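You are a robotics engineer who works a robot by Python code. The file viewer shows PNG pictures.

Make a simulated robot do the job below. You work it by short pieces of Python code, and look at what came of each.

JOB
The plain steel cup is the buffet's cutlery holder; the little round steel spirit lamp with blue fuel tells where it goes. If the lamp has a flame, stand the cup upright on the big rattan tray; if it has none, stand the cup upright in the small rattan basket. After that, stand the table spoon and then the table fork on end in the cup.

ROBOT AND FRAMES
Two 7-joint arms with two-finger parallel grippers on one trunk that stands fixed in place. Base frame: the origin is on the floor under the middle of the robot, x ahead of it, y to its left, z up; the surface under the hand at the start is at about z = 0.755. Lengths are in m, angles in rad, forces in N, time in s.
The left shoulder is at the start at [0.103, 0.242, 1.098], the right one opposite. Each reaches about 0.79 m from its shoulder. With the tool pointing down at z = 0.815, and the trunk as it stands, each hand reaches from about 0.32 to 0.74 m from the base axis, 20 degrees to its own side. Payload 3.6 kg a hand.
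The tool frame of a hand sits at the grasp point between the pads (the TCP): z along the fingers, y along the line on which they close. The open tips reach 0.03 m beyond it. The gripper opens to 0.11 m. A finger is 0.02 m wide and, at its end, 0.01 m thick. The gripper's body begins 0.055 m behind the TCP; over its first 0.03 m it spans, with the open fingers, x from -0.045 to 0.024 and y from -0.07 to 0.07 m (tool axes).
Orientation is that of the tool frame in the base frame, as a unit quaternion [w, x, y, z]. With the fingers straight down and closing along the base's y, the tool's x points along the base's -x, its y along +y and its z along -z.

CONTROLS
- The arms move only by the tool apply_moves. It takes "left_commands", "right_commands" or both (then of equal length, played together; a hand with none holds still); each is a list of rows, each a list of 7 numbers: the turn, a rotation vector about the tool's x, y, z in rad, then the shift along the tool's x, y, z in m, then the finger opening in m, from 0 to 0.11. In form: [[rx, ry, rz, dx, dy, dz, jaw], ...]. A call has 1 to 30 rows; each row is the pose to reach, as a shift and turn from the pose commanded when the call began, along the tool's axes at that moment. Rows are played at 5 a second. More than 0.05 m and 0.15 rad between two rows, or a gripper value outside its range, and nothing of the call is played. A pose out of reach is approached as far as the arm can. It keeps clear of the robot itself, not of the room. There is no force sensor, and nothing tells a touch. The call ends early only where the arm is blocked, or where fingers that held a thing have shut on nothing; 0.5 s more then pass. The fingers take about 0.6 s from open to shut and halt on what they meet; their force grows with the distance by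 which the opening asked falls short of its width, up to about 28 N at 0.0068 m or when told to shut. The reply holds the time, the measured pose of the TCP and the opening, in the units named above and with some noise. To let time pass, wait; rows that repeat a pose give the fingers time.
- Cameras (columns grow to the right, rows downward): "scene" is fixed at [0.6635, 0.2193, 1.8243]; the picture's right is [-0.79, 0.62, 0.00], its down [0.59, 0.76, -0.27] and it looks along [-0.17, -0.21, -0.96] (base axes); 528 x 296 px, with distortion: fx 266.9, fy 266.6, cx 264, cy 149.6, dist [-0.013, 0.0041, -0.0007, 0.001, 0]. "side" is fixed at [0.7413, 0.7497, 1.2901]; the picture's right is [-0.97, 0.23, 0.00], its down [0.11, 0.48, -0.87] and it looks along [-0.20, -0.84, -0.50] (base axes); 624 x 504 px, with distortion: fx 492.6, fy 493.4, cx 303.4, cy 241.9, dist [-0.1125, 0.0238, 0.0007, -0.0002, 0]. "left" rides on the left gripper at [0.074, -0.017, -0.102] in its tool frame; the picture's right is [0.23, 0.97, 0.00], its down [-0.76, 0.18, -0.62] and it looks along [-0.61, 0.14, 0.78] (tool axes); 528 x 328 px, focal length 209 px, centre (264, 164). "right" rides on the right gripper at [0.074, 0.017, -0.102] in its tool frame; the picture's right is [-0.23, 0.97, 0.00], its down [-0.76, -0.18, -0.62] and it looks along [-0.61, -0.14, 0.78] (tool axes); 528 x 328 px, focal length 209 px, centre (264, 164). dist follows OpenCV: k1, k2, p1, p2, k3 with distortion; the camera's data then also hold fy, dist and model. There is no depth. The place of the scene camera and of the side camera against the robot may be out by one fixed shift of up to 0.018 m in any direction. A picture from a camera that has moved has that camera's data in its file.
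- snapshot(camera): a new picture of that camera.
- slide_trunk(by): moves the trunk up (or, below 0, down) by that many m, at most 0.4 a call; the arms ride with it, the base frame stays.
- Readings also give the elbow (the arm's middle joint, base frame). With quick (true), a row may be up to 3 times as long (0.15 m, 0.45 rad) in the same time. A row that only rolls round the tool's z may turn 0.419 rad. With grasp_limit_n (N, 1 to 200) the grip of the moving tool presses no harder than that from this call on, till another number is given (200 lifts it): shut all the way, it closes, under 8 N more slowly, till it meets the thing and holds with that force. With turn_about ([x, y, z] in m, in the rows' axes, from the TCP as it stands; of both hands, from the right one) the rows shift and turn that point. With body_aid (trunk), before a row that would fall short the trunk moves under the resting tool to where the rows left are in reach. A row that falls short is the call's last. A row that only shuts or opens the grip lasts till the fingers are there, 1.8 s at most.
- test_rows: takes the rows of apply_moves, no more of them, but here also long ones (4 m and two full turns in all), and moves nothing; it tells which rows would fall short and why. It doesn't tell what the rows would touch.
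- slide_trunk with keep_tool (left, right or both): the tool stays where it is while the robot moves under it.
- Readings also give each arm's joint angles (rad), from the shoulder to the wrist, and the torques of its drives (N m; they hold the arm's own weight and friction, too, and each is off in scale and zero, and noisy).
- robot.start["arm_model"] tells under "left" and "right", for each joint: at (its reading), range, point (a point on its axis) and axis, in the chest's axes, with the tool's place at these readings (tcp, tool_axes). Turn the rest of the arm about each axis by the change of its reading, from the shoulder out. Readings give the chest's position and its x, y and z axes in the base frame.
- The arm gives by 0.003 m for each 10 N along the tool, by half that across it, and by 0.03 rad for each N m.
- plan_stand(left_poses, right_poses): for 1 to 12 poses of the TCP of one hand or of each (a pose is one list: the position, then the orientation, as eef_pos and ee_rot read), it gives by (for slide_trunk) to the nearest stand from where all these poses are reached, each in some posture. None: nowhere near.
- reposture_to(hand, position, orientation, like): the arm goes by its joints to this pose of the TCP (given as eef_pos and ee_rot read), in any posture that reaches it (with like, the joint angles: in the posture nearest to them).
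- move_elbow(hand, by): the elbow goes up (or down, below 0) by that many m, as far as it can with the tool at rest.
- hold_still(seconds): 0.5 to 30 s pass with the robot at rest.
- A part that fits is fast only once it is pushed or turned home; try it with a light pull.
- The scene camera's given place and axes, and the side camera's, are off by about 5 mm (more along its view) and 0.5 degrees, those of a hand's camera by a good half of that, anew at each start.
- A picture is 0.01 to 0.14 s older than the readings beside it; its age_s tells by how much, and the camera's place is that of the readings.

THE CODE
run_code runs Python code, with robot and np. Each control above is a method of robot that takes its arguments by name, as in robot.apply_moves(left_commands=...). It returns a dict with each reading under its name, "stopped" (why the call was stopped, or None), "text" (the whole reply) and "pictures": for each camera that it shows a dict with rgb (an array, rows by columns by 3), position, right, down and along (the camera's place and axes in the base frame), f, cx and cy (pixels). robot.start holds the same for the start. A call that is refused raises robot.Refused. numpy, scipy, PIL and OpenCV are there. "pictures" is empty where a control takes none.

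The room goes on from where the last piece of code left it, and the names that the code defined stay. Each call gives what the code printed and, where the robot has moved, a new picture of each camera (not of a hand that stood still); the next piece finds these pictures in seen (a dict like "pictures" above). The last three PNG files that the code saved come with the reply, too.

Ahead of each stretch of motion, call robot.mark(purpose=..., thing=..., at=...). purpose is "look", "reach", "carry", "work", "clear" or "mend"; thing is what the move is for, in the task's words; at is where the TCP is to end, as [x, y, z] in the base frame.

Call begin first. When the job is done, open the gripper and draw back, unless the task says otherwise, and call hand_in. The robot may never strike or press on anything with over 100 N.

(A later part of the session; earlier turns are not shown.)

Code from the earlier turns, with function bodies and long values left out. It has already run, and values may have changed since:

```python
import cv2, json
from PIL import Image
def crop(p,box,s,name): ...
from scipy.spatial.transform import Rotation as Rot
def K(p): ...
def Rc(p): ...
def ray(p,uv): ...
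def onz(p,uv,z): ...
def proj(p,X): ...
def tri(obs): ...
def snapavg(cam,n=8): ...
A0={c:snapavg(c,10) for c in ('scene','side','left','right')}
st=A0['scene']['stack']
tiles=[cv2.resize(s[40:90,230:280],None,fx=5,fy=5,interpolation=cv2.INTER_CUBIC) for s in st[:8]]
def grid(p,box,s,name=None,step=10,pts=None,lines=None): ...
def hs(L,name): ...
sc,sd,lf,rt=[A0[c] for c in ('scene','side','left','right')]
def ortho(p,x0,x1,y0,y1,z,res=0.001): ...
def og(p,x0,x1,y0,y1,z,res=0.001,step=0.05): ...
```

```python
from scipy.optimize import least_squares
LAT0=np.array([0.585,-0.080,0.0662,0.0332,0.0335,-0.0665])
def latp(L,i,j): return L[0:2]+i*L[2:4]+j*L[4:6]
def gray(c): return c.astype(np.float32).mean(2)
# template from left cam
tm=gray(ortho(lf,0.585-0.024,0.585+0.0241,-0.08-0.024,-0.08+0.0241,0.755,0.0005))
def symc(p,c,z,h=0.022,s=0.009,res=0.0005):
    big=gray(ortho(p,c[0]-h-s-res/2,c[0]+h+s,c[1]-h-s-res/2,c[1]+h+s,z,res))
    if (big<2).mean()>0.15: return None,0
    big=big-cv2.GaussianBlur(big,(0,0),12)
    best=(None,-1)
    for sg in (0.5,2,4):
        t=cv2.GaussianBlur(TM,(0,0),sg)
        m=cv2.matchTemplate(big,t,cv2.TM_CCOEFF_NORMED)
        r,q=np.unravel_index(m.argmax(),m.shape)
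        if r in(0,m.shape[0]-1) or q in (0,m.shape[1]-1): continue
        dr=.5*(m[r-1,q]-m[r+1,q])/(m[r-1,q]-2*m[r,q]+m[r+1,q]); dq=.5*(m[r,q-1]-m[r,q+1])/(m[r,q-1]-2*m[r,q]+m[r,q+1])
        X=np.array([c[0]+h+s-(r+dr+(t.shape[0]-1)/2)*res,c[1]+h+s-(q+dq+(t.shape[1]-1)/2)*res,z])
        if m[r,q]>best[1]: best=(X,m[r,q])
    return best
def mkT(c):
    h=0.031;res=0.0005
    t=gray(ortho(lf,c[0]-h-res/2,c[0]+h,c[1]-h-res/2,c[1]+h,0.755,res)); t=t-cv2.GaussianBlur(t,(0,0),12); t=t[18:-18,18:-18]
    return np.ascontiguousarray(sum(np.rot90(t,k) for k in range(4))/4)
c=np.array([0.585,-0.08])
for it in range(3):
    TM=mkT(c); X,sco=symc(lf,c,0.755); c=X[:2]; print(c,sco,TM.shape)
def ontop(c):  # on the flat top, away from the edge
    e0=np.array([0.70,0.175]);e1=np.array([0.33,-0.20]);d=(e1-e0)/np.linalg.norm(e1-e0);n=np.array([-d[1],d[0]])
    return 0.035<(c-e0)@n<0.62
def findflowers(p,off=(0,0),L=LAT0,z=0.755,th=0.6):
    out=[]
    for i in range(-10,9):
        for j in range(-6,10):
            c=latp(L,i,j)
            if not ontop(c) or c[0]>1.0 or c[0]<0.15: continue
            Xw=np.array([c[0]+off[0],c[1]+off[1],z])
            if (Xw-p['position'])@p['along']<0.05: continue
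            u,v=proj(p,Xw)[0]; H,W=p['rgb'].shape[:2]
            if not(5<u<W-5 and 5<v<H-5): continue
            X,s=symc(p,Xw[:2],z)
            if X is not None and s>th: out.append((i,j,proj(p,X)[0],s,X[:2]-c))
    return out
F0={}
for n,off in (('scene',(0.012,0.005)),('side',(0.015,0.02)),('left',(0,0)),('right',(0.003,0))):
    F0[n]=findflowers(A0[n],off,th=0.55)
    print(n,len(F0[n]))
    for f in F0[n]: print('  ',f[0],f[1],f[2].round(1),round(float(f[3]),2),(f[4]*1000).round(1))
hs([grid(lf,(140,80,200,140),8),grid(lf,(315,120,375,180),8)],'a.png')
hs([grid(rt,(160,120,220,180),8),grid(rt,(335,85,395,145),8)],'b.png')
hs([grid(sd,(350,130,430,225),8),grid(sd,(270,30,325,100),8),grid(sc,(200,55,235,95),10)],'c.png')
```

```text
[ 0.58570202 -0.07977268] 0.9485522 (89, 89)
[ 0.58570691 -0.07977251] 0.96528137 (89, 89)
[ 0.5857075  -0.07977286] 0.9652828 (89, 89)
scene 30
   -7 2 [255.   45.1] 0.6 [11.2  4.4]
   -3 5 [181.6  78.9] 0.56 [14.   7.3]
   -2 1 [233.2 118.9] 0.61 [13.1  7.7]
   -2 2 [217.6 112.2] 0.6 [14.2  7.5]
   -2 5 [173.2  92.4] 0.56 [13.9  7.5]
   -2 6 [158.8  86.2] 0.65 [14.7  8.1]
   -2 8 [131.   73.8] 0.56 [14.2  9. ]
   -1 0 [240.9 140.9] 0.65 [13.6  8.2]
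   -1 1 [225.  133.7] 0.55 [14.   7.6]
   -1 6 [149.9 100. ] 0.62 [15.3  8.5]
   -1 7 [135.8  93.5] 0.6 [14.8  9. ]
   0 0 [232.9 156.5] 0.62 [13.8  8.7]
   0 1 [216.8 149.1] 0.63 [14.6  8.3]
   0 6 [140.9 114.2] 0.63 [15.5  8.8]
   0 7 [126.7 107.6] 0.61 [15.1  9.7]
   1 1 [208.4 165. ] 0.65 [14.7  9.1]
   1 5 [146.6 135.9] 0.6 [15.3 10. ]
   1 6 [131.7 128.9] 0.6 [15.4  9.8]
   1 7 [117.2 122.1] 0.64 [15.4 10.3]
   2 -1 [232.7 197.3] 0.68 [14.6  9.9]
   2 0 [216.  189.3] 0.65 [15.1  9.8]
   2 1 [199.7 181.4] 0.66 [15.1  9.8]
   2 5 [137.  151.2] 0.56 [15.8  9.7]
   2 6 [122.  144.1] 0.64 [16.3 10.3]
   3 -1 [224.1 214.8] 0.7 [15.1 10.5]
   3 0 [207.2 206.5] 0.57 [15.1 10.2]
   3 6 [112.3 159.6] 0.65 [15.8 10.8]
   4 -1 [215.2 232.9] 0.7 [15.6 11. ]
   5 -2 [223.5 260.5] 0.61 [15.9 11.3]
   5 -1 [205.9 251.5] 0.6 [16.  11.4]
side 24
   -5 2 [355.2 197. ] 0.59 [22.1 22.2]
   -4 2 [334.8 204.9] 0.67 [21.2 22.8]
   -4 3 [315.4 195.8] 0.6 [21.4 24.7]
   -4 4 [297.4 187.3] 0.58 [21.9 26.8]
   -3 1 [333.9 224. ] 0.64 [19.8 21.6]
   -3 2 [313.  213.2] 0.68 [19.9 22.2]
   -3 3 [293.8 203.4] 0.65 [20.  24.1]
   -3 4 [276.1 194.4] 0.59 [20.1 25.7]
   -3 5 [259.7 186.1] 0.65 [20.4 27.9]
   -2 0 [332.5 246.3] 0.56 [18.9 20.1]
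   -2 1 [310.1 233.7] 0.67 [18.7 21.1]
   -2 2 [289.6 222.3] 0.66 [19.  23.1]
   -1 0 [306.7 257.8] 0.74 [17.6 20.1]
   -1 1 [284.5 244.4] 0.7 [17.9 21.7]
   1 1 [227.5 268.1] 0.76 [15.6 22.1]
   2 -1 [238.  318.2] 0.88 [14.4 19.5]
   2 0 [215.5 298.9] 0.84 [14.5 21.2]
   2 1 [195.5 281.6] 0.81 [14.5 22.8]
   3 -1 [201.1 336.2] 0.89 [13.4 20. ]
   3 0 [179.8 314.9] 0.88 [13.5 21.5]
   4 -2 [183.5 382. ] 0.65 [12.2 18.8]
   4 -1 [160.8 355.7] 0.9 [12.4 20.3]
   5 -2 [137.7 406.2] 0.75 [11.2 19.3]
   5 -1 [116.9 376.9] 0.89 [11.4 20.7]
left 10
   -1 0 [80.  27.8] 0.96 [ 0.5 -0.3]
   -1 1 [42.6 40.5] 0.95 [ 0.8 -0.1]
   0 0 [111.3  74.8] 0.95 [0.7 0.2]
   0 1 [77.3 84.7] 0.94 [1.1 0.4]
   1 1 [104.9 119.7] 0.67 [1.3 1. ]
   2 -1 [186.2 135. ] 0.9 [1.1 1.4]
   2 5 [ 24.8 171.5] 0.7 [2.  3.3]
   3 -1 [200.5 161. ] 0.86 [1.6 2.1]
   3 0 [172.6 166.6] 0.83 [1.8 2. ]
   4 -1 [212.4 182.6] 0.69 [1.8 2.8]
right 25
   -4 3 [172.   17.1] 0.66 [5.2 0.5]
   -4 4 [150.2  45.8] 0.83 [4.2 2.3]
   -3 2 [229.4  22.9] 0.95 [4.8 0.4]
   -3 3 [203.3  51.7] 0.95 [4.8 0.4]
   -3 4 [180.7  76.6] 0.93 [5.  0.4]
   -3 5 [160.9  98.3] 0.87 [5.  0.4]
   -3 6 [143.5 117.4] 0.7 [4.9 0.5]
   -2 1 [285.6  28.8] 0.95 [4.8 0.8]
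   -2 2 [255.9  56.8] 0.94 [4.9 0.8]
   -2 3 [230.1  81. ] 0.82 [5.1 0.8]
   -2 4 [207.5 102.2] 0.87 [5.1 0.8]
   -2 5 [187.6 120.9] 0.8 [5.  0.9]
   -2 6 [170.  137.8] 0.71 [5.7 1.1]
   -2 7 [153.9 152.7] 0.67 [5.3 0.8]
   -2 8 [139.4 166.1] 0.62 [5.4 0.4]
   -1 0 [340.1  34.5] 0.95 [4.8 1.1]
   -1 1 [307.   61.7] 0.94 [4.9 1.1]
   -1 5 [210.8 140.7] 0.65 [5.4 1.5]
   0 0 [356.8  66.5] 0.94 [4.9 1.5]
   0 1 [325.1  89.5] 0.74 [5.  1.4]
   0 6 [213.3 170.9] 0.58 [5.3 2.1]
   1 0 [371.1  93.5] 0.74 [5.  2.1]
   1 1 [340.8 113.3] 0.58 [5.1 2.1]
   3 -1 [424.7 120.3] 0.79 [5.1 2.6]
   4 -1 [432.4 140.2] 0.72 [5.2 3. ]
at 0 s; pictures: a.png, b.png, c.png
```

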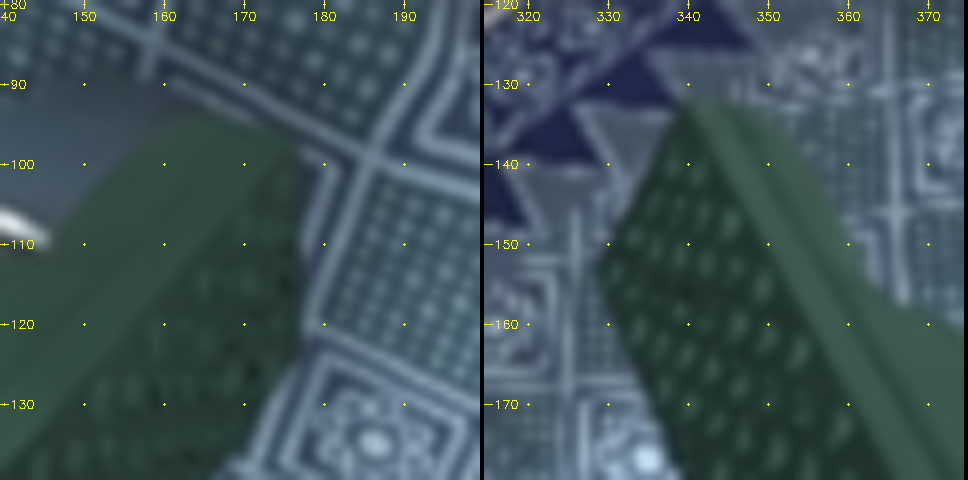

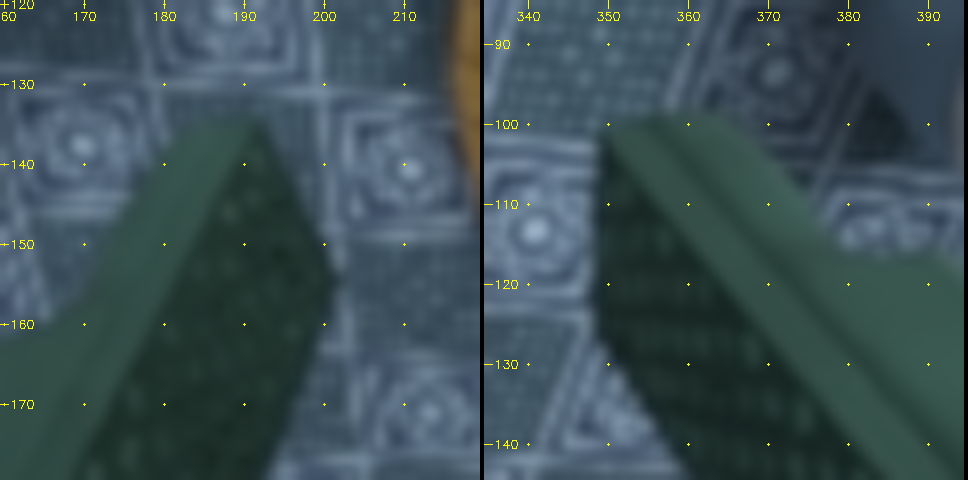

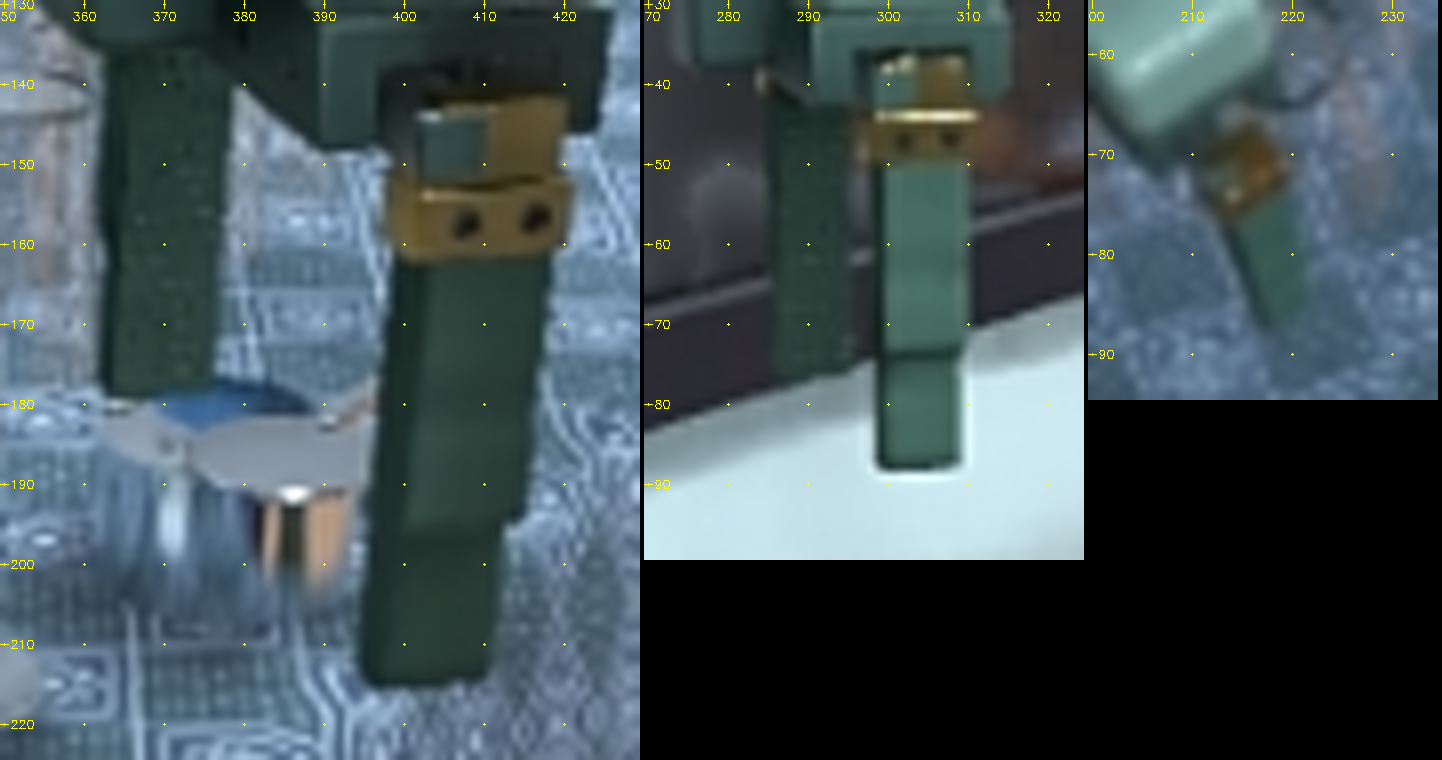

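```python
def q2R(q): return Rot.from_quat([q[1],q[2],q[3],q[0]]).as_matrix()
def R2q(R):
    q=Rot.from_matrix(R).as_quat(); return [q[3],q[0],q[1],q[2]]
S=robot.start
def pose(r,h): return np.array(r[h+'_eef_pos']),q2R(r[h+'_ee_rot'])
CI={'scene':0,'side':1,'left':2,'right':3}
def corr(p,name,x=None,ex=None):
    x=CAL if x is None else x
    e=x[10+6*CI[name]:16+6*CI[name]].copy()
    if ex is not None: e=e+ex
    R=Rc(p); q=dict(p); q['position']=p['position']+R@e[:3]+(x[7:10] if CI[name]<2 else 0)
    R2=R@Rot.from_rotvec(e[3:]).as_matrix(); q['right'],q['down'],q['along']=R2.T; return q
VIEWS=[(n,A0[n],F0[n]) for n in CI]
def tp(r,h,v): p,R=pose(r,h); return p+R@np.array(v)
TIE=[(1,tp(S,'left',(0,.065,.03)),(403.5,215.3)),(1,tp(S,'left',(0,-.055,.03)),(370,178.7)),(1,tp(S,'right',(0,.065,.03)),(304,88)),(1,tp(S,'right',(0,-.055,.03)),(290.5,76.3)),
 (0,tp(S,'right',(0,.065,.03)),(219.7,86)),
 (2,tp(S,'left',(.01,-.055,.03)),(177.5,98)),(2,tp(S,'left',(-.01,-.055,.03)),(177.5,123)),(2,tp(S,'left',(.01,.055,.03)),(339,132)),(2,tp(S,'left',(-.01,.055,.03)),(328,153)),
 (3,tp(S,'right',(.01,-.055,.03)),(192,133.5)),(3,tp(S,'right',(-.01,-.055,.03)),(202,154)),(3,tp(S,'right',(.01,.055,.03)),(349,100)),(3,tp(S,'right',(-.01,.055,.03)),(348,125))]
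def bundle():
    global CAL,EX
    nv=len(VIEWS)
    def res(x):
        r=[[(x[6]-.755)/.005],x[7:10]/.01]
        for k in range(4):
            e=x[10+6*k:16+6*k]; r+= [e[:3]/(.004 if k<2 else .002),e[3:]/(.006 if k<2 else .0035)]
        cams=[]
        for k,(n,p,F) in enumerate(VIEWS):
            ex=x[34+6*k:40+6*k]; r+=[ex[:3]/.0004,ex[3:]/.001]
            q=corr(p,n,x,ex); cams.append(q)
            if F:
                X=np.array([[*latp(x,f[0],f[1]),x[6]] for f in F]); r.append((proj(q,X)-np.array([f[2] for f in F])).ravel()/.25)
        for k,X,uv in TIE: r.append((proj(cams[k],X)[0]-uv)/1.0)
        return np.concatenate(r)
    x0=np.r_[LAT0,.755,np.zeros(27+6*nv)]
    s=least_squares(res,x0,x_scale=0.001); s=least_squares(res,s.x,loss='soft_l1',x_scale=0.001)
    CAL=s.x[:34];EX=s.x[34:].reshape(-1,6)
    cov=np.linalg.inv(s.jac.T@s.jac)
    print('lat',CAL[:7].round(4),'sd',np.sqrt(np.diag(cov))[[0,1,6]].round(4),'shift',CAL[7:10].round(4),'rms',np.sqrt((s.fun**2).mean()).round(2))
    print(CAL[10:].reshape(4,6).round(4)); print(s.fun[-2*len(TIE):].round(1))
bundle()
C0={n:corr(A0[n],n,ex=EX[CI[n]]) for n in CI}
csc,csd,clf,crt=[C0[n] for n in CI]
print('cup rim',tri([(csc,(233.3,174.5)),(csd,(262.5,255)),(crt,(418.3,92))]))
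print('fork end',tri([(csc,(246.3,224)),(csd,(237,363.7)),(clf,(236.5,151)),(crt,(469,93))]))
print('fork neck',tri([(csc,(223,248)),(csd,(153.5,385.5)),(crt,(459.7,139))]))
print('fork tip',tri([(csc,(211,262.5)),(csd,(110.5,396.5)),(crt,(456,158))]))
print('spoon end',tri([(csc,(252.8,127.5)),(csd,(338,249.2))]))
print('spoon tip',tri([(csc,(244.2,88.3)),(csd,(348,209.5))]))
hs([grid(sd,(155,175,292,262),5),grid(rt,(205,62,345,190),5)],'a.png')
grid(sc,(145,93,227,170),9,'b.png')
```

```text
lat [ 0.5908 -0.0794  0.0668  0.0341  0.0341 -0.0669  0.7524] sd [0.0008 0.0005 0.0011] shift [-0.008  -0.0005  0.0052] rms 0.5
[[ 0.0022 -0.0021  0.0043  0.0017 -0.0054 -0.0012]
 [-0.0022 -0.0024 -0.0034  0.0017  0.0019  0.0036]
 [ 0.0029  0.0036  0.0038  0.0015 -0.0036 -0.0013]
 [-0.0029  0.0019 -0.0005  0.0012  0.0021 -0.0018]]
[ 0.5 -0.6  0.3 -0.2  0.4 -0.4  0.7 -0.5  0.  -0.1  0.4 -1.   1.1  1.8
 -0.1 -0.3 -0.7  1.2  0.1 -0.6  1.2  0.6 -1.2 -0.5 -0.7  1.2]
cup rim (array([0.63381827, 0.00176588, 0.84176812]), [array([ 0.3, -0.4]), array([-0.1,  0.6]), array([0.1, 0.9])])
fork end (array([0.70713044, 0.17095614, 0.75323466]), [array([ 0.4, -0.4]), array([-0.7,  0.5]), array([-0. , -0.1]), array([-0. ,  0.6])])
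fork neck (array([0.83329867, 0.18902265, 0.75463693]), [array([-0. ,  0.6]), array([ 0.7, -0.9]), array([-0.6, -0.1])])
fork tip (array([0.89744731, 0.20089275, 0.75614083]), [array([-0.1, -0.1]), array([-0.7, -0.2]), array([ 0.3, -0.5])])
spoon end (array([ 0.44896549, -0.1301485 ,  0.75367421]), [array([-0.2,  0.1]), array([ 0.3, -0. ])])
spoon tip (array([ 0.36998177, -0.29906704,  0.76073417]), [array([-0.5,  0.2]), array([ 1. , -0.1])])
at 0 s; pictures: a.png, b.png
```

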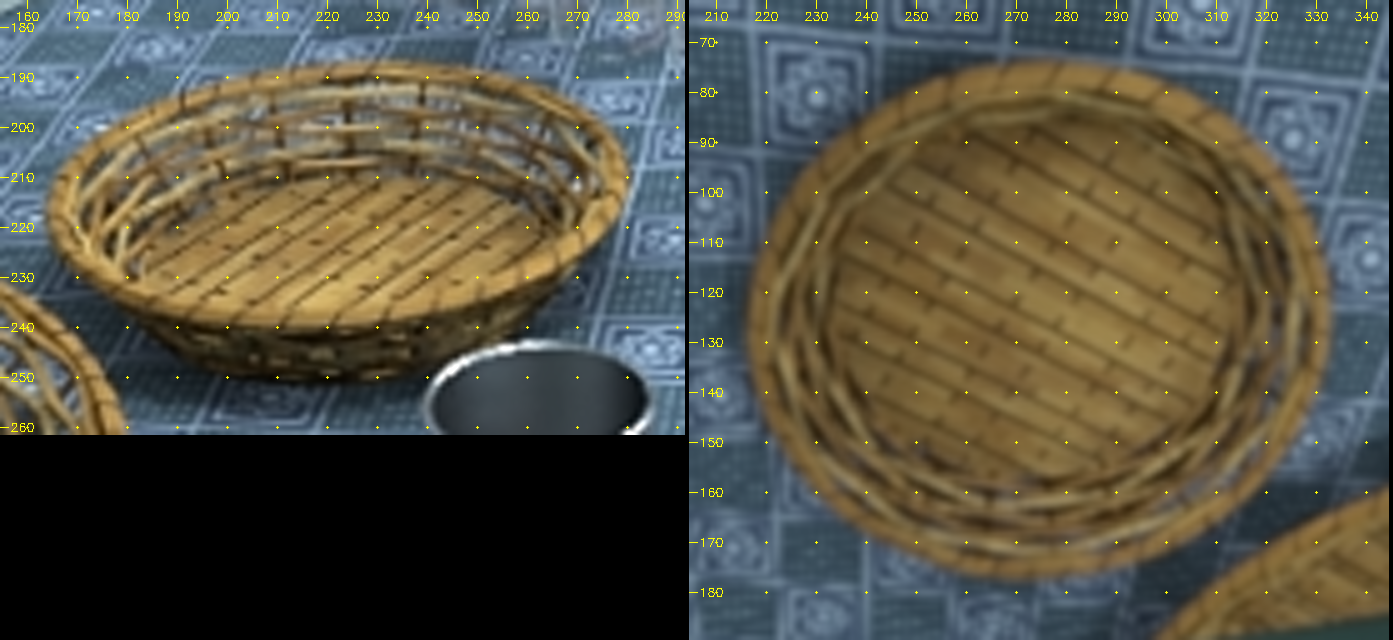

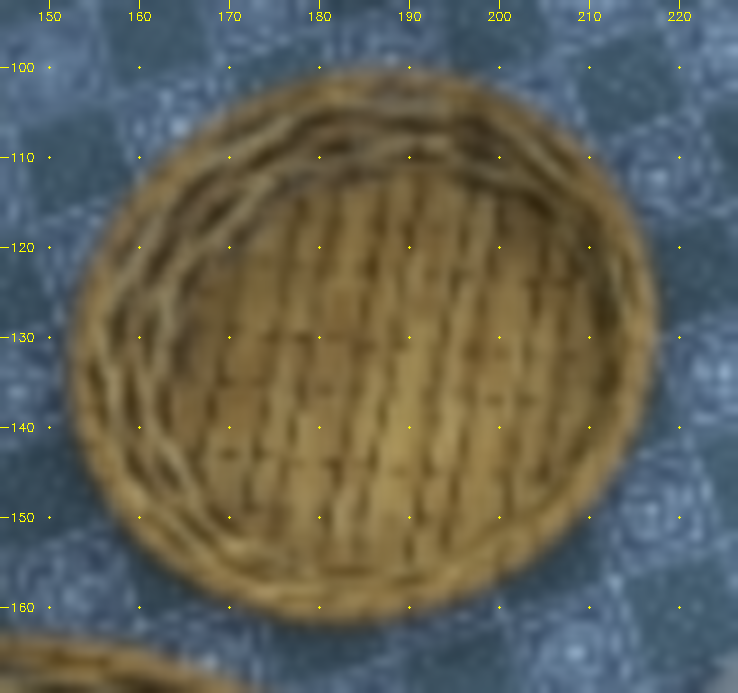

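```python
def fitcirc(obs,x0):
    def res(x): return [np.linalg.norm(onz(p,uv,x[2])[:2]-x[:2])-x[3] for p,L in obs for uv in L]
    s=least_squares(res,x0,x_scale=.001); return s.x,np.abs(s.fun).max()
BK,e=fitcirc([(csd,[(163.5,217),(280.5,209),(230,186.5),(190,192.5),(260,191)]),(crt,[(216,127),(333,123),(276,73.5),(272,177.5)]),(csc,[(152,133),(217.7,127),(188,100),(182,162)])],[.68,-.27,.81,.13]);print(BK,e)
CU,e=fitcirc([(csd,[(239.5,256),(285.5,255),(261,243),(263,267.5)]),(crt,[(393.5,99),(443.3,83),(427,69.5),(409,114.5)]),(csc,[(222.3,175),(244.3,175),(234,163.7),(233,185.2)])],[.63,0,.84,.04]);print(CU,e)
print('cup base',onz(csd,(264,306.5),.753),onz(csd,(246,296),.753),onz(csd,(282.5,296),.753),onz(crt,(380,85),.753))
def hp(g,s=6): return g-cv2.GaussianBlur(g,(0,0),s)
for z in np.arange(.752,.768,.001):
    o=[hp(gray(ortho(p,.63,.73,-.31,-.235,z,.001))) for p in (csd,crt,clf)]
    print(round(z,3),np.corrcoef(o[0].ravel(),o[1].ravel())[0,1].round(2),np.corrcoef(o[2][:60,:50].ravel(),o[1][:60,:50].ravel())[0,1].round(2))
AM=S['arm_model']
def fk(h,q,rd=None,full=False):
    rd=rd or S
    m=AM[h]; R=np.eye(3);t=np.zeros(3);pts=[];axs=[]
    for k in range(7):
        a=np.array(m['axis'][k]);a/=np.linalg.norm(a);p=np.array(m['point'][k])
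        pts.append(R@p+t);axs.append(R@a)
        Rk=Rot.from_rotvec(a*(q[k]-m['at'][k])).as_matrix()
        t=t+R@(p-Rk@p);R=R@Rk
    Cx=np.array(rd['chest axes']).T;c=np.array(rd['chest position'])
    P=c+Cx@(R@np.array(m['tcp'])+t);Rt=Cx@R@np.array(m['tool_axes']).T
    if full: return P,Rt,np.array([c+Cx@p for p in pts]),np.array([Cx@a for a in axs])
    return P,Rt
def ik(h,P,R,q0,it=60,rd=None):
    q=np.array(q0,float);rg=np.array(AM[h]['range'])
    for i in range(it):
        p,r,pts,axs=fk(h,q,rd,True)
        e=np.r_[P-p,.3*Rot.from_matrix(R@r.T).as_rotvec()]
        if np.linalg.norm(e)<2e-4:break
        J=np.vstack([np.cross(axs,p-pts).T,.3*axs.T])
        dq=J.T@np.linalg.solve(J@J.T+1e-4*np.eye(6),e); dq*=min(1,.2/np.abs(dq).max())
        q=np.clip(q+dq,rg[:,0]+.03,rg[:,1]-.03)
    return q,np.linalg.norm(e)
for h in('left','right'): print(fk(h,S[h+'_joint angles'],full=True)[:3])
def circ(c,r,z): a=np.linspace(0,2*np.pi,60); return np.stack([c[0]+r*np.cos(a),c[1]+r*np.sin(a),np.full(60,z)],1)
L=[circ(CU,CU[3],CU[2]),circ(CU,.034,.753),circ(BK,BK[3],BK[2]),circ(BK,.095,.758)]
hs([grid(csd,(155,175,300,315),5,lines=L),grid(crt,(205,50,455,190),3,lines=L)],'a.png')
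```

```text
[ 0.68263493 -0.27579394  0.80697776  0.13312872] 0.003164558083728536
[0.63430563 0.0008684  0.84283749 0.04144029] 0.002303571626132102
cup base [0.63999956 0.03345428 0.753     ] [ 0.66763101 -0.00643075  0.753     ] [0.60080682 0.00950145 0.753     ] [ 0.64175576 -0.02784904  0.753     ]
0.752 -0.27 -0.38
0.753 -0.22 -0.3
0.754 -0.13 -0.15
0.755 0.01 0.05
0.756 0.21 0.29
0.757 0.45 0.54
0.758 0.69 0.76
0.759 0.86 0.89
0.76 0.87 0.9
0.761 0.73 0.79
0.762 0.49 0.58
0.763 0.23 0.34
0.764 0.01 0.09
0.765 -0.18 -0.11
0.766 -0.31 -0.25
0.767 -0.4 -0.33
0.768 -0.45 -0.36
(array([0.48929595, 0.1831404 , 1.05703894]), array([[-1.00001105e+00, -2.63432936e-03, -4.01587225e-04],
       [-2.65918452e-03,  9.99997159e-01, -2.04325594e-04],
       [ 4.02474948e-04, -1.93567698e-04, -1.00001396e+00]]), array([[0.10475678, 0.17310384, 1.09871211],
       [0.10474318, 0.24110384, 1.09871211],
       [0.1698362 , 0.30293988, 1.12531192],
       [0.33973372, 0.42523388, 1.19395293],
       [0.40400986, 0.35695602, 1.21743956],
       [0.48936733, 0.18321723, 1.24706845],
       [0.48932241, 0.18319495, 1.19206032]]))
(array([ 0.51003731, -0.25737915,  1.12131569]), array([[-9.99948102e-01,  1.97999353e-05,  2.08214732e-03],
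       [-5.31839355e-05,  1.00000175e+00, -3.60801760e-05],
       [-2.08394323e-03, -8.23571452e-05, -9.99947679e-01]]), array([[ 0.10482624, -0.17419616,  1.09871211],
       [ 0.10483986, -0.24229616,  1.09871211],
       [ 0.15903427, -0.30917294,  1.13550123],
       [ 0.30518648, -0.44500978,  1.2289265 ],
       [ 0.38263262, -0.39858412,  1.26327193],
       [ 0.50967644, -0.25740035,  1.31131795],
       [ 0.50976265, -0.25743627,  1.25628643]]))
at 0 s; pictures: a.png
```

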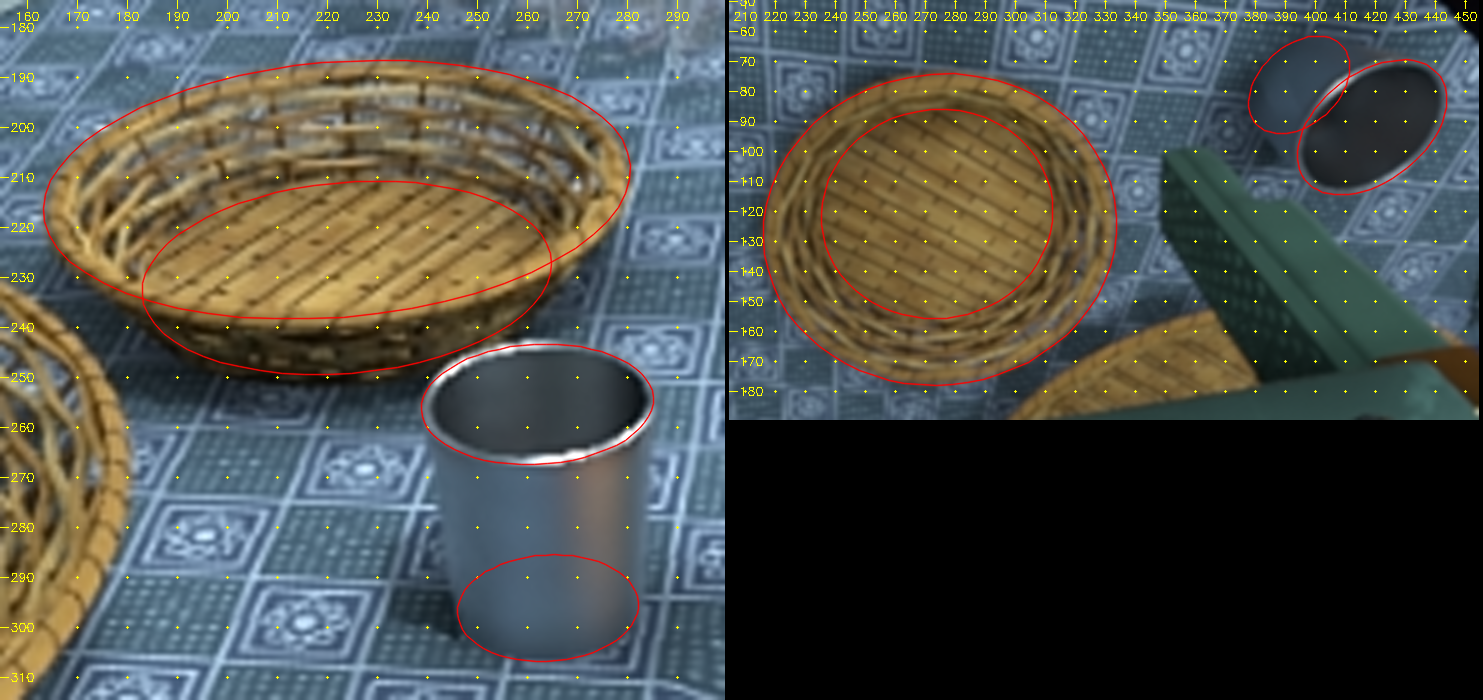

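```python
from scipy.spatial.transform import Slerp, RotationSpline
from scipy.interpolate import PchipInterpolator, CubicSpline
D=np.radians
R0=np.diag([-1.,1,-1])
def Rz(a): return Rot.from_rotvec([0,0,D(a)]).as_matrix()
def Ry(a): return Rot.from_rotvec([0,D(a),0]).as_matrix()
def ori(yaw,tilt,roll=0): return Rz(yaw)@Ry(-tilt)@R0@Rz(roll)
CMD={h:(np.array(S[h+'_eef_pos']),q2R(S[h+'_ee_rot'])) for h in('left','right')}
JAW={'left':.11,'right':.11}; LAST=S
def torows(h,poses,jaws,frm=None):
    p0,r0=frm or CMD[h]
    return [[*map(float,Rot.from_matrix(r0.T@R).as_rotvec()),*map(float,r0.T@(np.array(p)-p0)),float(j)] for (p,R),j in zip(poses,jaws)]
def sim(h,way,q0,n=12,verbose=True):
    q=np.array(q0);p0,r0=fk(h,q);u,s,vt=np.linalg.svd(r0);r0=u@vt
    for p,R in way:
        sl=Slerp([0,1],Rot.from_matrix([r0,R]));worst=0;tr=np.zeros(7)
        for t in np.linspace(0,1,n+1)[1:]:
            qn,e=ik(h,p0+(np.array(p)-p0)*t,sl(t).as_matrix(),q,rd=LAST);worst=max(worst,e);tr+=np.abs(qn-q);q=qn
        p0,r0=np.array(p),R
        if verbose: print('  ',np.round(p,3),'q',q.round(2),'err %.4f'%worst,'elb',fk(h,q,full=True)[2][3].round(2),'maxtravel %.2f'%tr.max())
    return q
wayR=[([.60,-.012,.91],ori(20,20)),([.637,.002,.825],ori(20,20)),([.637,-.01,.92],ori(20,20)),([.66,-.252,.92],ori(15,20)),([.66,-.252,.832],ori(15,20)),([.63,-.26,.93],ori(15,20)),
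 ([.435,-.16,.86],ori(65,0)),([.435,-.16,.785],ori(65,0)),([.45,-.16,.92],ori(65,0)),([.65,-.25,1.03],ori(0,85)),([.685,-.253,.912],ori(0,72))]
print('right B');sim('right',wayR,S['right_joint angles'])
print(robot.test_rows(right_commands=torows('right',wayR,[.11]*len(wayR)))['text'])
for nm,r0,rm,r1 in(('A-',0,-90,-180),('A+',0,90,180),('B',180,90,0)):
    way=[([.6,.17,.95],ori(9,12,r0/2)),([.69,.168,.86],ori(9,25,r0)),([.725,.173,.785],ori(9,25,r0)),([.70,.16,.92],ori(9,30,r0)),([.68,-.03,1.03],ori(-20,50,rm)),([.63,-.23,1.04],ori(-42,65,r1)),([.60,-.2,.92],ori(-42,80,r1))]
    print(nm);sim('left',way,S['left_joint angles'])
    print(robot.test_rows(left_commands=torows('left',way,[.11]*len(way)))['text'])
```

```text
right B
   [ 0.6   -0.012  0.91 ] q [ 1.76  0.26 -1.54  1.49  1.74 -1.63  1.39] err 0.0000 elb [ 0.41 -0.3   1.08] maxtravel 1.09
   [0.637 0.002 0.825] q [ 1.6   0.14 -1.55  1.19  1.56 -1.45  1.18] err 0.0002 elb [ 0.41 -0.26  1.03] maxtravel 0.29
   [ 0.637 -0.01   0.92 ] q [ 1.76  0.19 -1.5   1.28  1.76 -1.63  1.24] err 0.0001 elb [ 0.42 -0.27  1.09] maxtravel 0.20
   [ 0.66  -0.252  0.92 ] q [ 1.7   0.73 -1.41  1.42  1.81 -1.59  0.91] err 0.0000 elb [ 0.36 -0.43  1.08] maxtravel 0.53
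   [ 0.66  -0.252  0.832] q [ 1.54  0.71 -1.43  1.38  1.64 -1.4   0.83] err 0.0001 elb [ 0.35 -0.42  1.04] maxtravel 0.19
   [ 0.63 -0.26  0.93] q [ 1.72  0.82 -1.42  1.58  1.83 -1.62  0.98] err 0.0001 elb [ 0.34 -0.45  1.08] maxtravel 0.22
   [ 0.435 -0.16   0.86 ] q [ 1.67  0.76 -1.58  2.12  2.02 -1.86  0.82] err 0.0000 elb [ 0.35 -0.44  1.07] maxtravel 0.54
   [ 0.435 -0.16   0.785] q [ 1.48  0.74 -1.61  2.05  1.78 -1.75  0.74] err 0.0001 elb [ 0.34 -0.43  1.02] maxtravel 0.24
   [ 0.45 -0.16  0.92] q [ 1.82  0.75 -1.55  2.08  2.23 -1.94  0.83] err 0.0002 elb [ 0.35 -0.43  1.1 ] maxtravel 0.45
   [ 0.65 -0.25  1.03] q [ 1.28  0.94 -1.11  2.06  0.28 -1.24  1.68] err 0.0000 elb [ 0.29 -0.48  1.01] maxtravel 1.94
   [ 0.685 -0.253  0.912] q [ 1.23  0.85 -1.21  1.8   0.3  -1.08  1.62] err 0.0001 elb [ 0.3  -0.46  0.98] maxtravel 0.26
every row is in reach
A-
   [0.6  0.17 0.95] q [ 1.87  0.59 -1.54  1.58  2.03 -1.88  1.75] err 0.0002 elb [0.38 0.39 1.12] maxtravel 0.62
   [0.69  0.168 0.86 ] q [ 1.65  0.44 -1.52  1.27  1.51 -1.52  1.5 ] err 0.0002 elb [0.4  0.35 1.05] maxtravel 0.53
   [0.725 0.173 0.785] q [ 1.53  0.29 -1.52  0.91  1.39 -1.28  1.26] err 0.0002 elb [0.4  0.3  1.02] maxtravel 0.36
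   [0.7  0.16 0.92] q [ 1.74  0.44 -1.5   1.32  1.51 -1.59  1.55] err 0.0002 elb [0.4  0.35 1.08] maxtravel 0.41
   [ 0.68 -0.03  1.03] q [ 1.78  0.2  -1.35  1.42  1.24 -1.43  2.9 ] err 0.0000 elb [0.42 0.27 1.1 ] maxtravel 1.35
   [ 0.63 -0.23  1.04] q [ 1.05 -0.37 -0.17  1.41  0.32 -1.64  2.97] err 0.3229 elb [0.33 0.12 0.92] maxtravel 1.18
   [ 0.6  -0.2   0.92] q [ 0.63 -0.37 -0.48  1.42  0.26 -0.74  2.97] err 0.3013 elb [0.24 0.12 0.84] maxtravel 0.90
left hand would fall short: row 6, 7 (row 6: joint 3, 7 at its end (1 is at the shoulder); short by 0.066 m and 0.489 rad; another posture of the arm reaches the last pose; with body_aid the robot looks for a place from which the rows are in reach)
A+
   [0.6  0.17 0.95] q [ 1.87  0.59 -1.54  1.58  2.03 -1.88  1.75] err 0.0002 elb [0.38 0.39 1.12] maxtravel 0.62
   [0.69  0.168 0.86 ] q [ 1.65  0.44 -1.52  1.27  1.51 -1.52  1.5 ] err 0.0002 elb [0.4  0.35 1.05] maxtravel 0.53
   [0.725 0.173 0.785] q [ 1.53  0.29 -1.52  0.91  1.39 -1.28  1.26] err 0.0002 elb [0.4  0.3  1.02] maxtravel 0.36
   [0.7  0.16 0.92] q [ 1.74  0.44 -1.5   1.32  1.51 -1.59  1.55] err 0.0002 elb [0.4  0.35 1.08] maxtravel 0.41
   [ 0.68 -0.03  1.03] q [ 1.92  0.21 -1.56  1.42  1.32 -1.28 -0.19] err 0.0000 elb [0.41 0.28 1.13] maxtravel 1.74
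   [ 0.63 -0.23  1.04] q [ 2.08 -0.21 -1.88  1.16  1.05 -0.65 -1.7 ] err 0.0000 elb [0.4  0.15 1.17] maxtravel 1.51
   [ 0.6  -0.2   0.92] q [ 1.59 -0.04 -1.79  1.39  0.04 -0.85 -1.18] err 0.0000 elb [0.41 0.2  1.03] maxtravel 1.01
left hand would fall short: row 6, 7 (row 6: joint 2 at its end (1 is at the shoulder); short by 0.125 m and 2.723 rad; another posture of the arm reaches the last pose; with body_aid the robot looks for a place from which the rows are in reach)
B
   [0.6  0.17 0.95] q [ 1.58  0.53 -1.12  1.58  2.   -2.27  0.33] err 0.0000 elb [0.38 0.37 1.05] maxtravel 1.52
   [0.69  0.168 0.86 ] q [ 1.36  0.36 -1.01  1.27  1.28 -1.83 -1.7 ] err 0.0000 elb [0.38 0.33 0.98] maxtravel 2.03
   [0.725 0.173 0.785] q [ 1.34  0.24 -1.05  0.91  1.11 -1.48 -1.96] err 0.0002 elb [0.39 0.29 0.97] maxtravel 0.37
   [0.7  0.16 0.92] q [ 1.44  0.35 -0.99  1.32  1.3  -1.91 -1.65] err 0.0002 elb [0.39 0.32 1.01] maxtravel 0.42
   [ 0.68 -0.03  1.03] q [ 1.44  0.02 -0.84  1.42  1.   -1.75 -0.45] err 0.0000 elb [0.4  0.23 1.  ] maxtravel 1.20
   [ 0.63 -0.23  1.04] q [ 1.35 -0.37 -0.82  1.16  0.63 -1.21  0.7 ] err 0.0002 elb [0.37 0.11 0.99] maxtravel 1.15
   [ 0.6  -0.2   0.92] q [ 0.95 -0.17 -0.97  1.39  0.09 -0.72  0.77] err 0.0000 elb [0.32 0.17 0.88] maxtravel 0.54
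every row is in reach
at 0 s; pictures: scene, side
```

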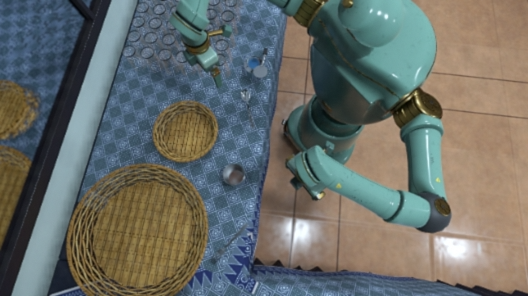

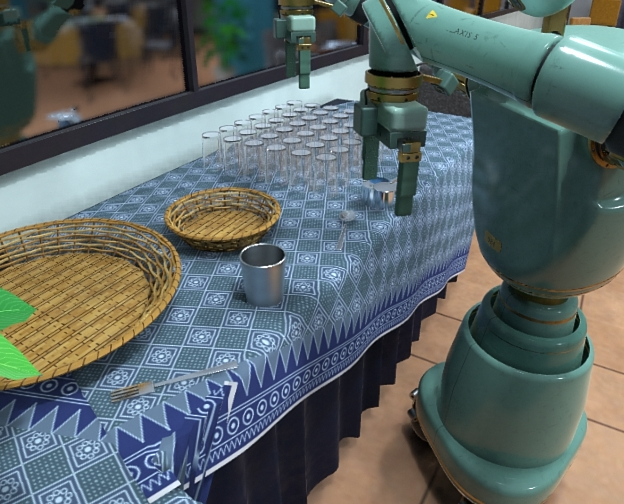

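```python
def path(h,way,v=0.04,w=0.125,frm=None,nmin=3):
    p0,r0=frm or CMD[h]
    Ps=np.array([p0]+[np.array(p,float) for p,R in way]);Rs=Rot.from_matrix([r0]+[R for p,R in way])
    seg=np.maximum(np.linalg.norm(np.diff(Ps,axis=0),axis=1)/v,(Rs[:-1].inv()*Rs[1:]).magnitude()/w)+1e-6
    s=np.r_[0,np.cumsum(seg)]
    fp=PchipInterpolator(s,Ps);fr=Slerp(s,Rs)
    ss=np.linspace(0,s[-1],400);pp=fp(ss);rr=fr(ss)
    c=np.r_[0,np.cumsum(np.maximum(np.linalg.norm(np.diff(pp,axis=0),axis=1)/v,(rr[:-1].inv()*rr[1:]).magnitude()/w)+1e-9)]
    n=nmin
    while True:
        k=np.arange(n);sp=np.minimum(1,np.minimum((k+1)/2.2,(n-k)/3.0))
        if sp.sum()>=c[-1]:break
        n+=1
    u=np.clip(np.interp(np.cumsum(sp)/sp.sum()*c[-1],c,ss),0,s[-1])
    return [(fp(t),fr(t).as_matrix()) for t in u]
LOG=[]
def play(h,poses,jaws,**kw):
    global LAST
    r=robot.apply_moves(**{h+'_commands':torows(h,poses,jaws)},**kw);LAST=r
    CMD[h]=(np.array(poses[-1][0]),poses[-1][1]);JAW[h]=jaws[-1]
    p,R=pose(r,h);LOG.append((h,CMD[h],r))
    print(h,len(poses),'rows; t',r['time_s'],'stopped',r['stopped'],'pos',p,'err mm',((p-CMD[h][0])*1000).round(1),'rot err',Rot.from_matrix(R@CMD[h][1].T).as_rotvec().round(3),'gap',r[h+'_finger_gap'],'\n q',r[h+'_joint angles'],'tau',r[h+'_joint torques'],'elbow',r[h+'_elbow'],'chest',r['chest position'])
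    if r['stopped']: CMD[h]=(p,R);print(r['text']);raise RuntimeError('stopped')
    return r
def go(h,way,jaw=None,v=0.04,w=0.125,**kw):
    ps=path(h,way,v,w);j=JAW[h] if jaw is None else jaw
    js=list(JAW[h]+(j-JAW[h])*np.minimum(1,np.arange(1,len(ps)+1)/max(1,min(8,len(ps)-1))))
    return play(h,ps,js,**kw)
def grip(h,j,n=1,**kw): return play(h,[CMD[h]]*n,[j]*n,**kw)
Rg=ori(20,20); cupG=np.array([.634,.001,.835])+Rg[:,2]*.011
pre=cupG-Rg[:,2]*.075
robot.mark(purpose='reach',thing='steel cup',at=cupG.tolist())
r=go('right',[(cupG-Rg[:,2]*.14+[0,-.025,0],ori(18,18)),(pre,Rg)])
```

```text
right 11 rows; t 3.0 stopped None pos [ 0.6119 -0.0065  0.8952] err mm [-1.5 -0.   0.1] rot err [ 0.004  0.001 -0.001] gap 0.11 
 q [1.73, 0.227, -1.543, 1.403, 1.705, -1.588, 1.332] tau [18.41, 0.44, 6.63, -0.45, -0.24, 0.14, -0.03] elbow [0.4117, -0.2805, 1.0773] chest [0.086, -0.0005, 1.1036]
at 3 s; pictures: scene, right, side
```

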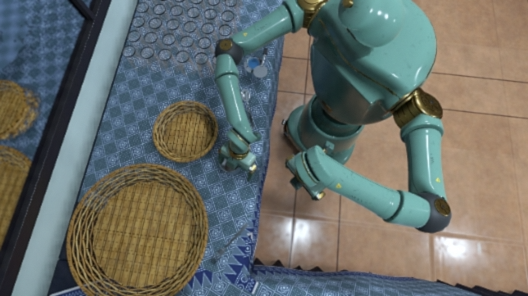

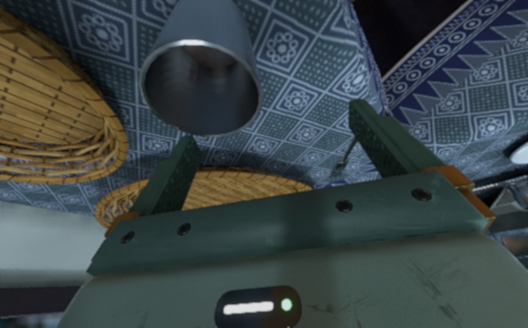

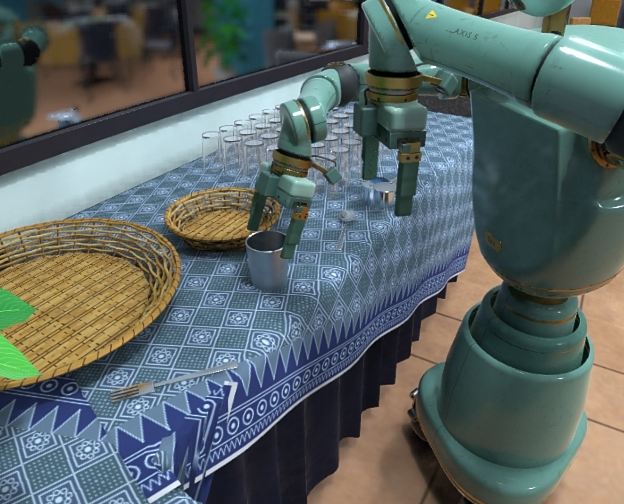

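```python
A1={c:snapavg(c,8) for c in ('scene','side','right','left')}
C1={n:corr(A1[n],n) for n in A1}
L=[circ(CU,CU[3],CU[2]),circ(CU,.032,.753)]
hs([grid(C1['side'],(225,205,315,315),6,lines=L),grid(C1['right'],(120,0,340,150),4,lines=L)],'a.png')
d=np.clip(np.abs(A1['side']['rgb']-A0['side']['rgb'])*3,0,255).astype(np.uint8)
d2=np.clip(np.abs(A1['scene']['rgb']-A0['scene']['rgb'])*3,0,255).astype(np.uint8)
hs([d,d2],'b.png')
hs([grid(C1['left'],(40,40,200,160),5,lines=L),grid(C1['side'],(350,140,410,210),10)],'c.png')
```

```text
at 3 s; pictures: a.png, b.png, c.png
```

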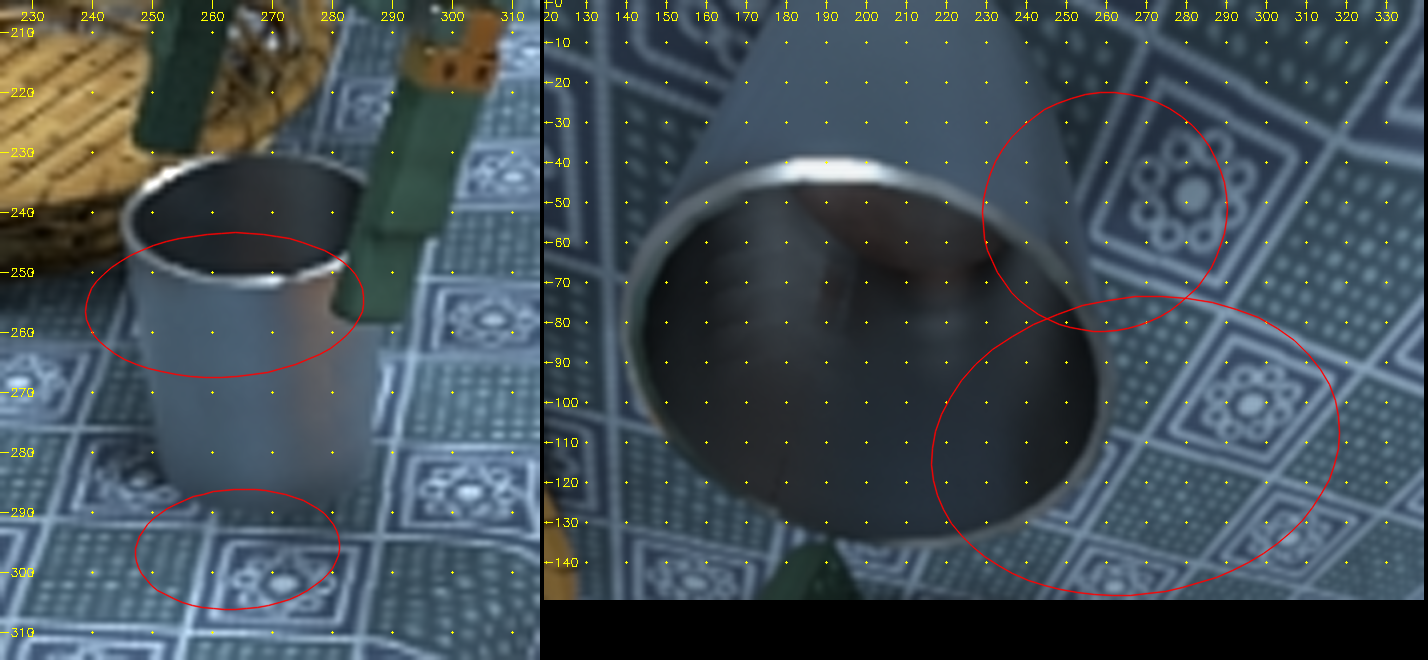

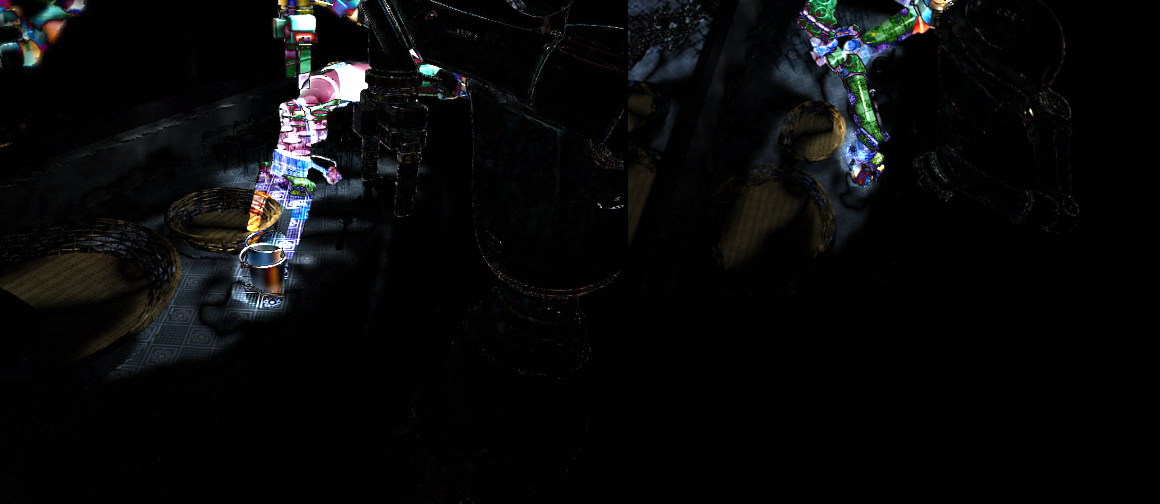

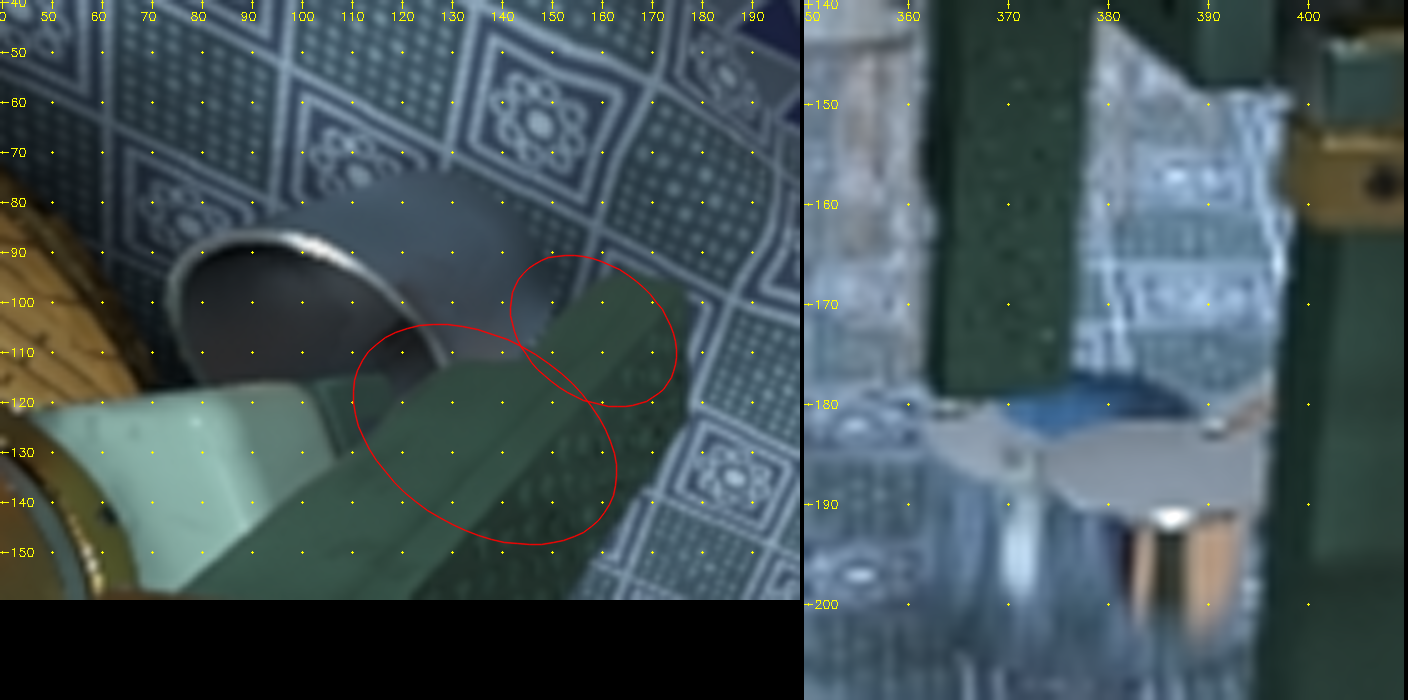

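```python
def addview(n,p,th=0.7):
    F=findflowers(corr(p,n),(0,0),CAL[:6],CAL[6],th); F=[f for f in F if np.linalg.norm(f[4])<.004]
    print(n,len(F),[(f[0],f[1],*(f[4]*1000).round(1).tolist()) for f in F]); VIEWS.append((n,p,F))
addview('right',A1['right']);bundle()
C1={n:corr(A1[n],n) for n in A1}
CU,e=fitcirc([(C1['side'],[(245,241.5),(267,230.3),(268,252.5)]),(C1['right'],[(139,82),(261.5,97),(191,39),(208,137)]),(C1['left'],[(72.5,99),(92,85),(120,99)])],[.61,-.05,.84,.04]);print(CU,e)
C0={n:corr(A0[n],n,ex=EX[CI[n]]) for n in CI};csc,csd,clf,crt=[C0[n] for n in CI]
for z in np.arange(.757,.764,.001):
    o=[hp(gray(ortho(p,.63,.73,-.31,-.235,z,.001))) for p in (csd,crt,clf)]
    print(round(z,3),np.corrcoef(o[0].ravel(),o[1].ravel())[0,1].round(2),np.corrcoef(o[2][:60,:50].ravel(),o[1][:60,:50].ravel())[0,1].round(2))
L=[circ(CU,CU[3],CU[2]),circ(CU,.032,CAL[6])]
hs([grid(C1['side'],(225,205,315,315),6,lines=L),grid(C1['right'],(120,0,340,150),4,lines=L)],'a.png')
```

```text
right 8 [(0, 1, 1.2, 0.4), (1, -1, 0.9, 0.5), (2, -1, 0.7, 0.4), (2, 2, 0.8, 0.6), (3, -1, 0.5, 0.3), (3, 0, 0.4, 0.4), (3, 1, 0.5, 0.5), (4, -1, 0.1, 0.2)]
lat [ 0.5914 -0.0793  0.0669  0.0341  0.0341 -0.067   0.7522] sd [0.0006 0.0005 0.0009] shift [-0.0075  0.0003  0.0059] rms 0.49
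[[ 0.0024 -0.0025  0.004   0.0016 -0.0058 -0.0007]
 [-0.0024 -0.0021 -0.0038  0.0016  0.0021  0.0041]
 [ 0.0029  0.0036  0.0037  0.0004 -0.0036 -0.0013]
 [-0.003   0.0017 -0.0011 -0.0001  0.0014 -0.0011]]
[ 0.6 -0.7  0.4 -0.2  0.5 -0.3  0.8 -0.4  0.1 -0.2  0.3 -1.1  1.   1.6
 -0.2 -0.5 -0.8  1.   0.4 -0.5  1.4  0.6 -1.3 -0.4 -0.8  1.2]
[ 0.61743063 -0.04858436  0.84182568  0.04229325] 0.0011686499312116017
0.757 0.48 0.6
0.758 0.72 0.8
0.759 0.87 0.9
0.76 0.86 0.88
0.761 0.71 0.75
0.762 0.46 0.53
0.763 0.21 0.28
0.764 -0.02 0.04
at 3 s; pictures: a.png
```

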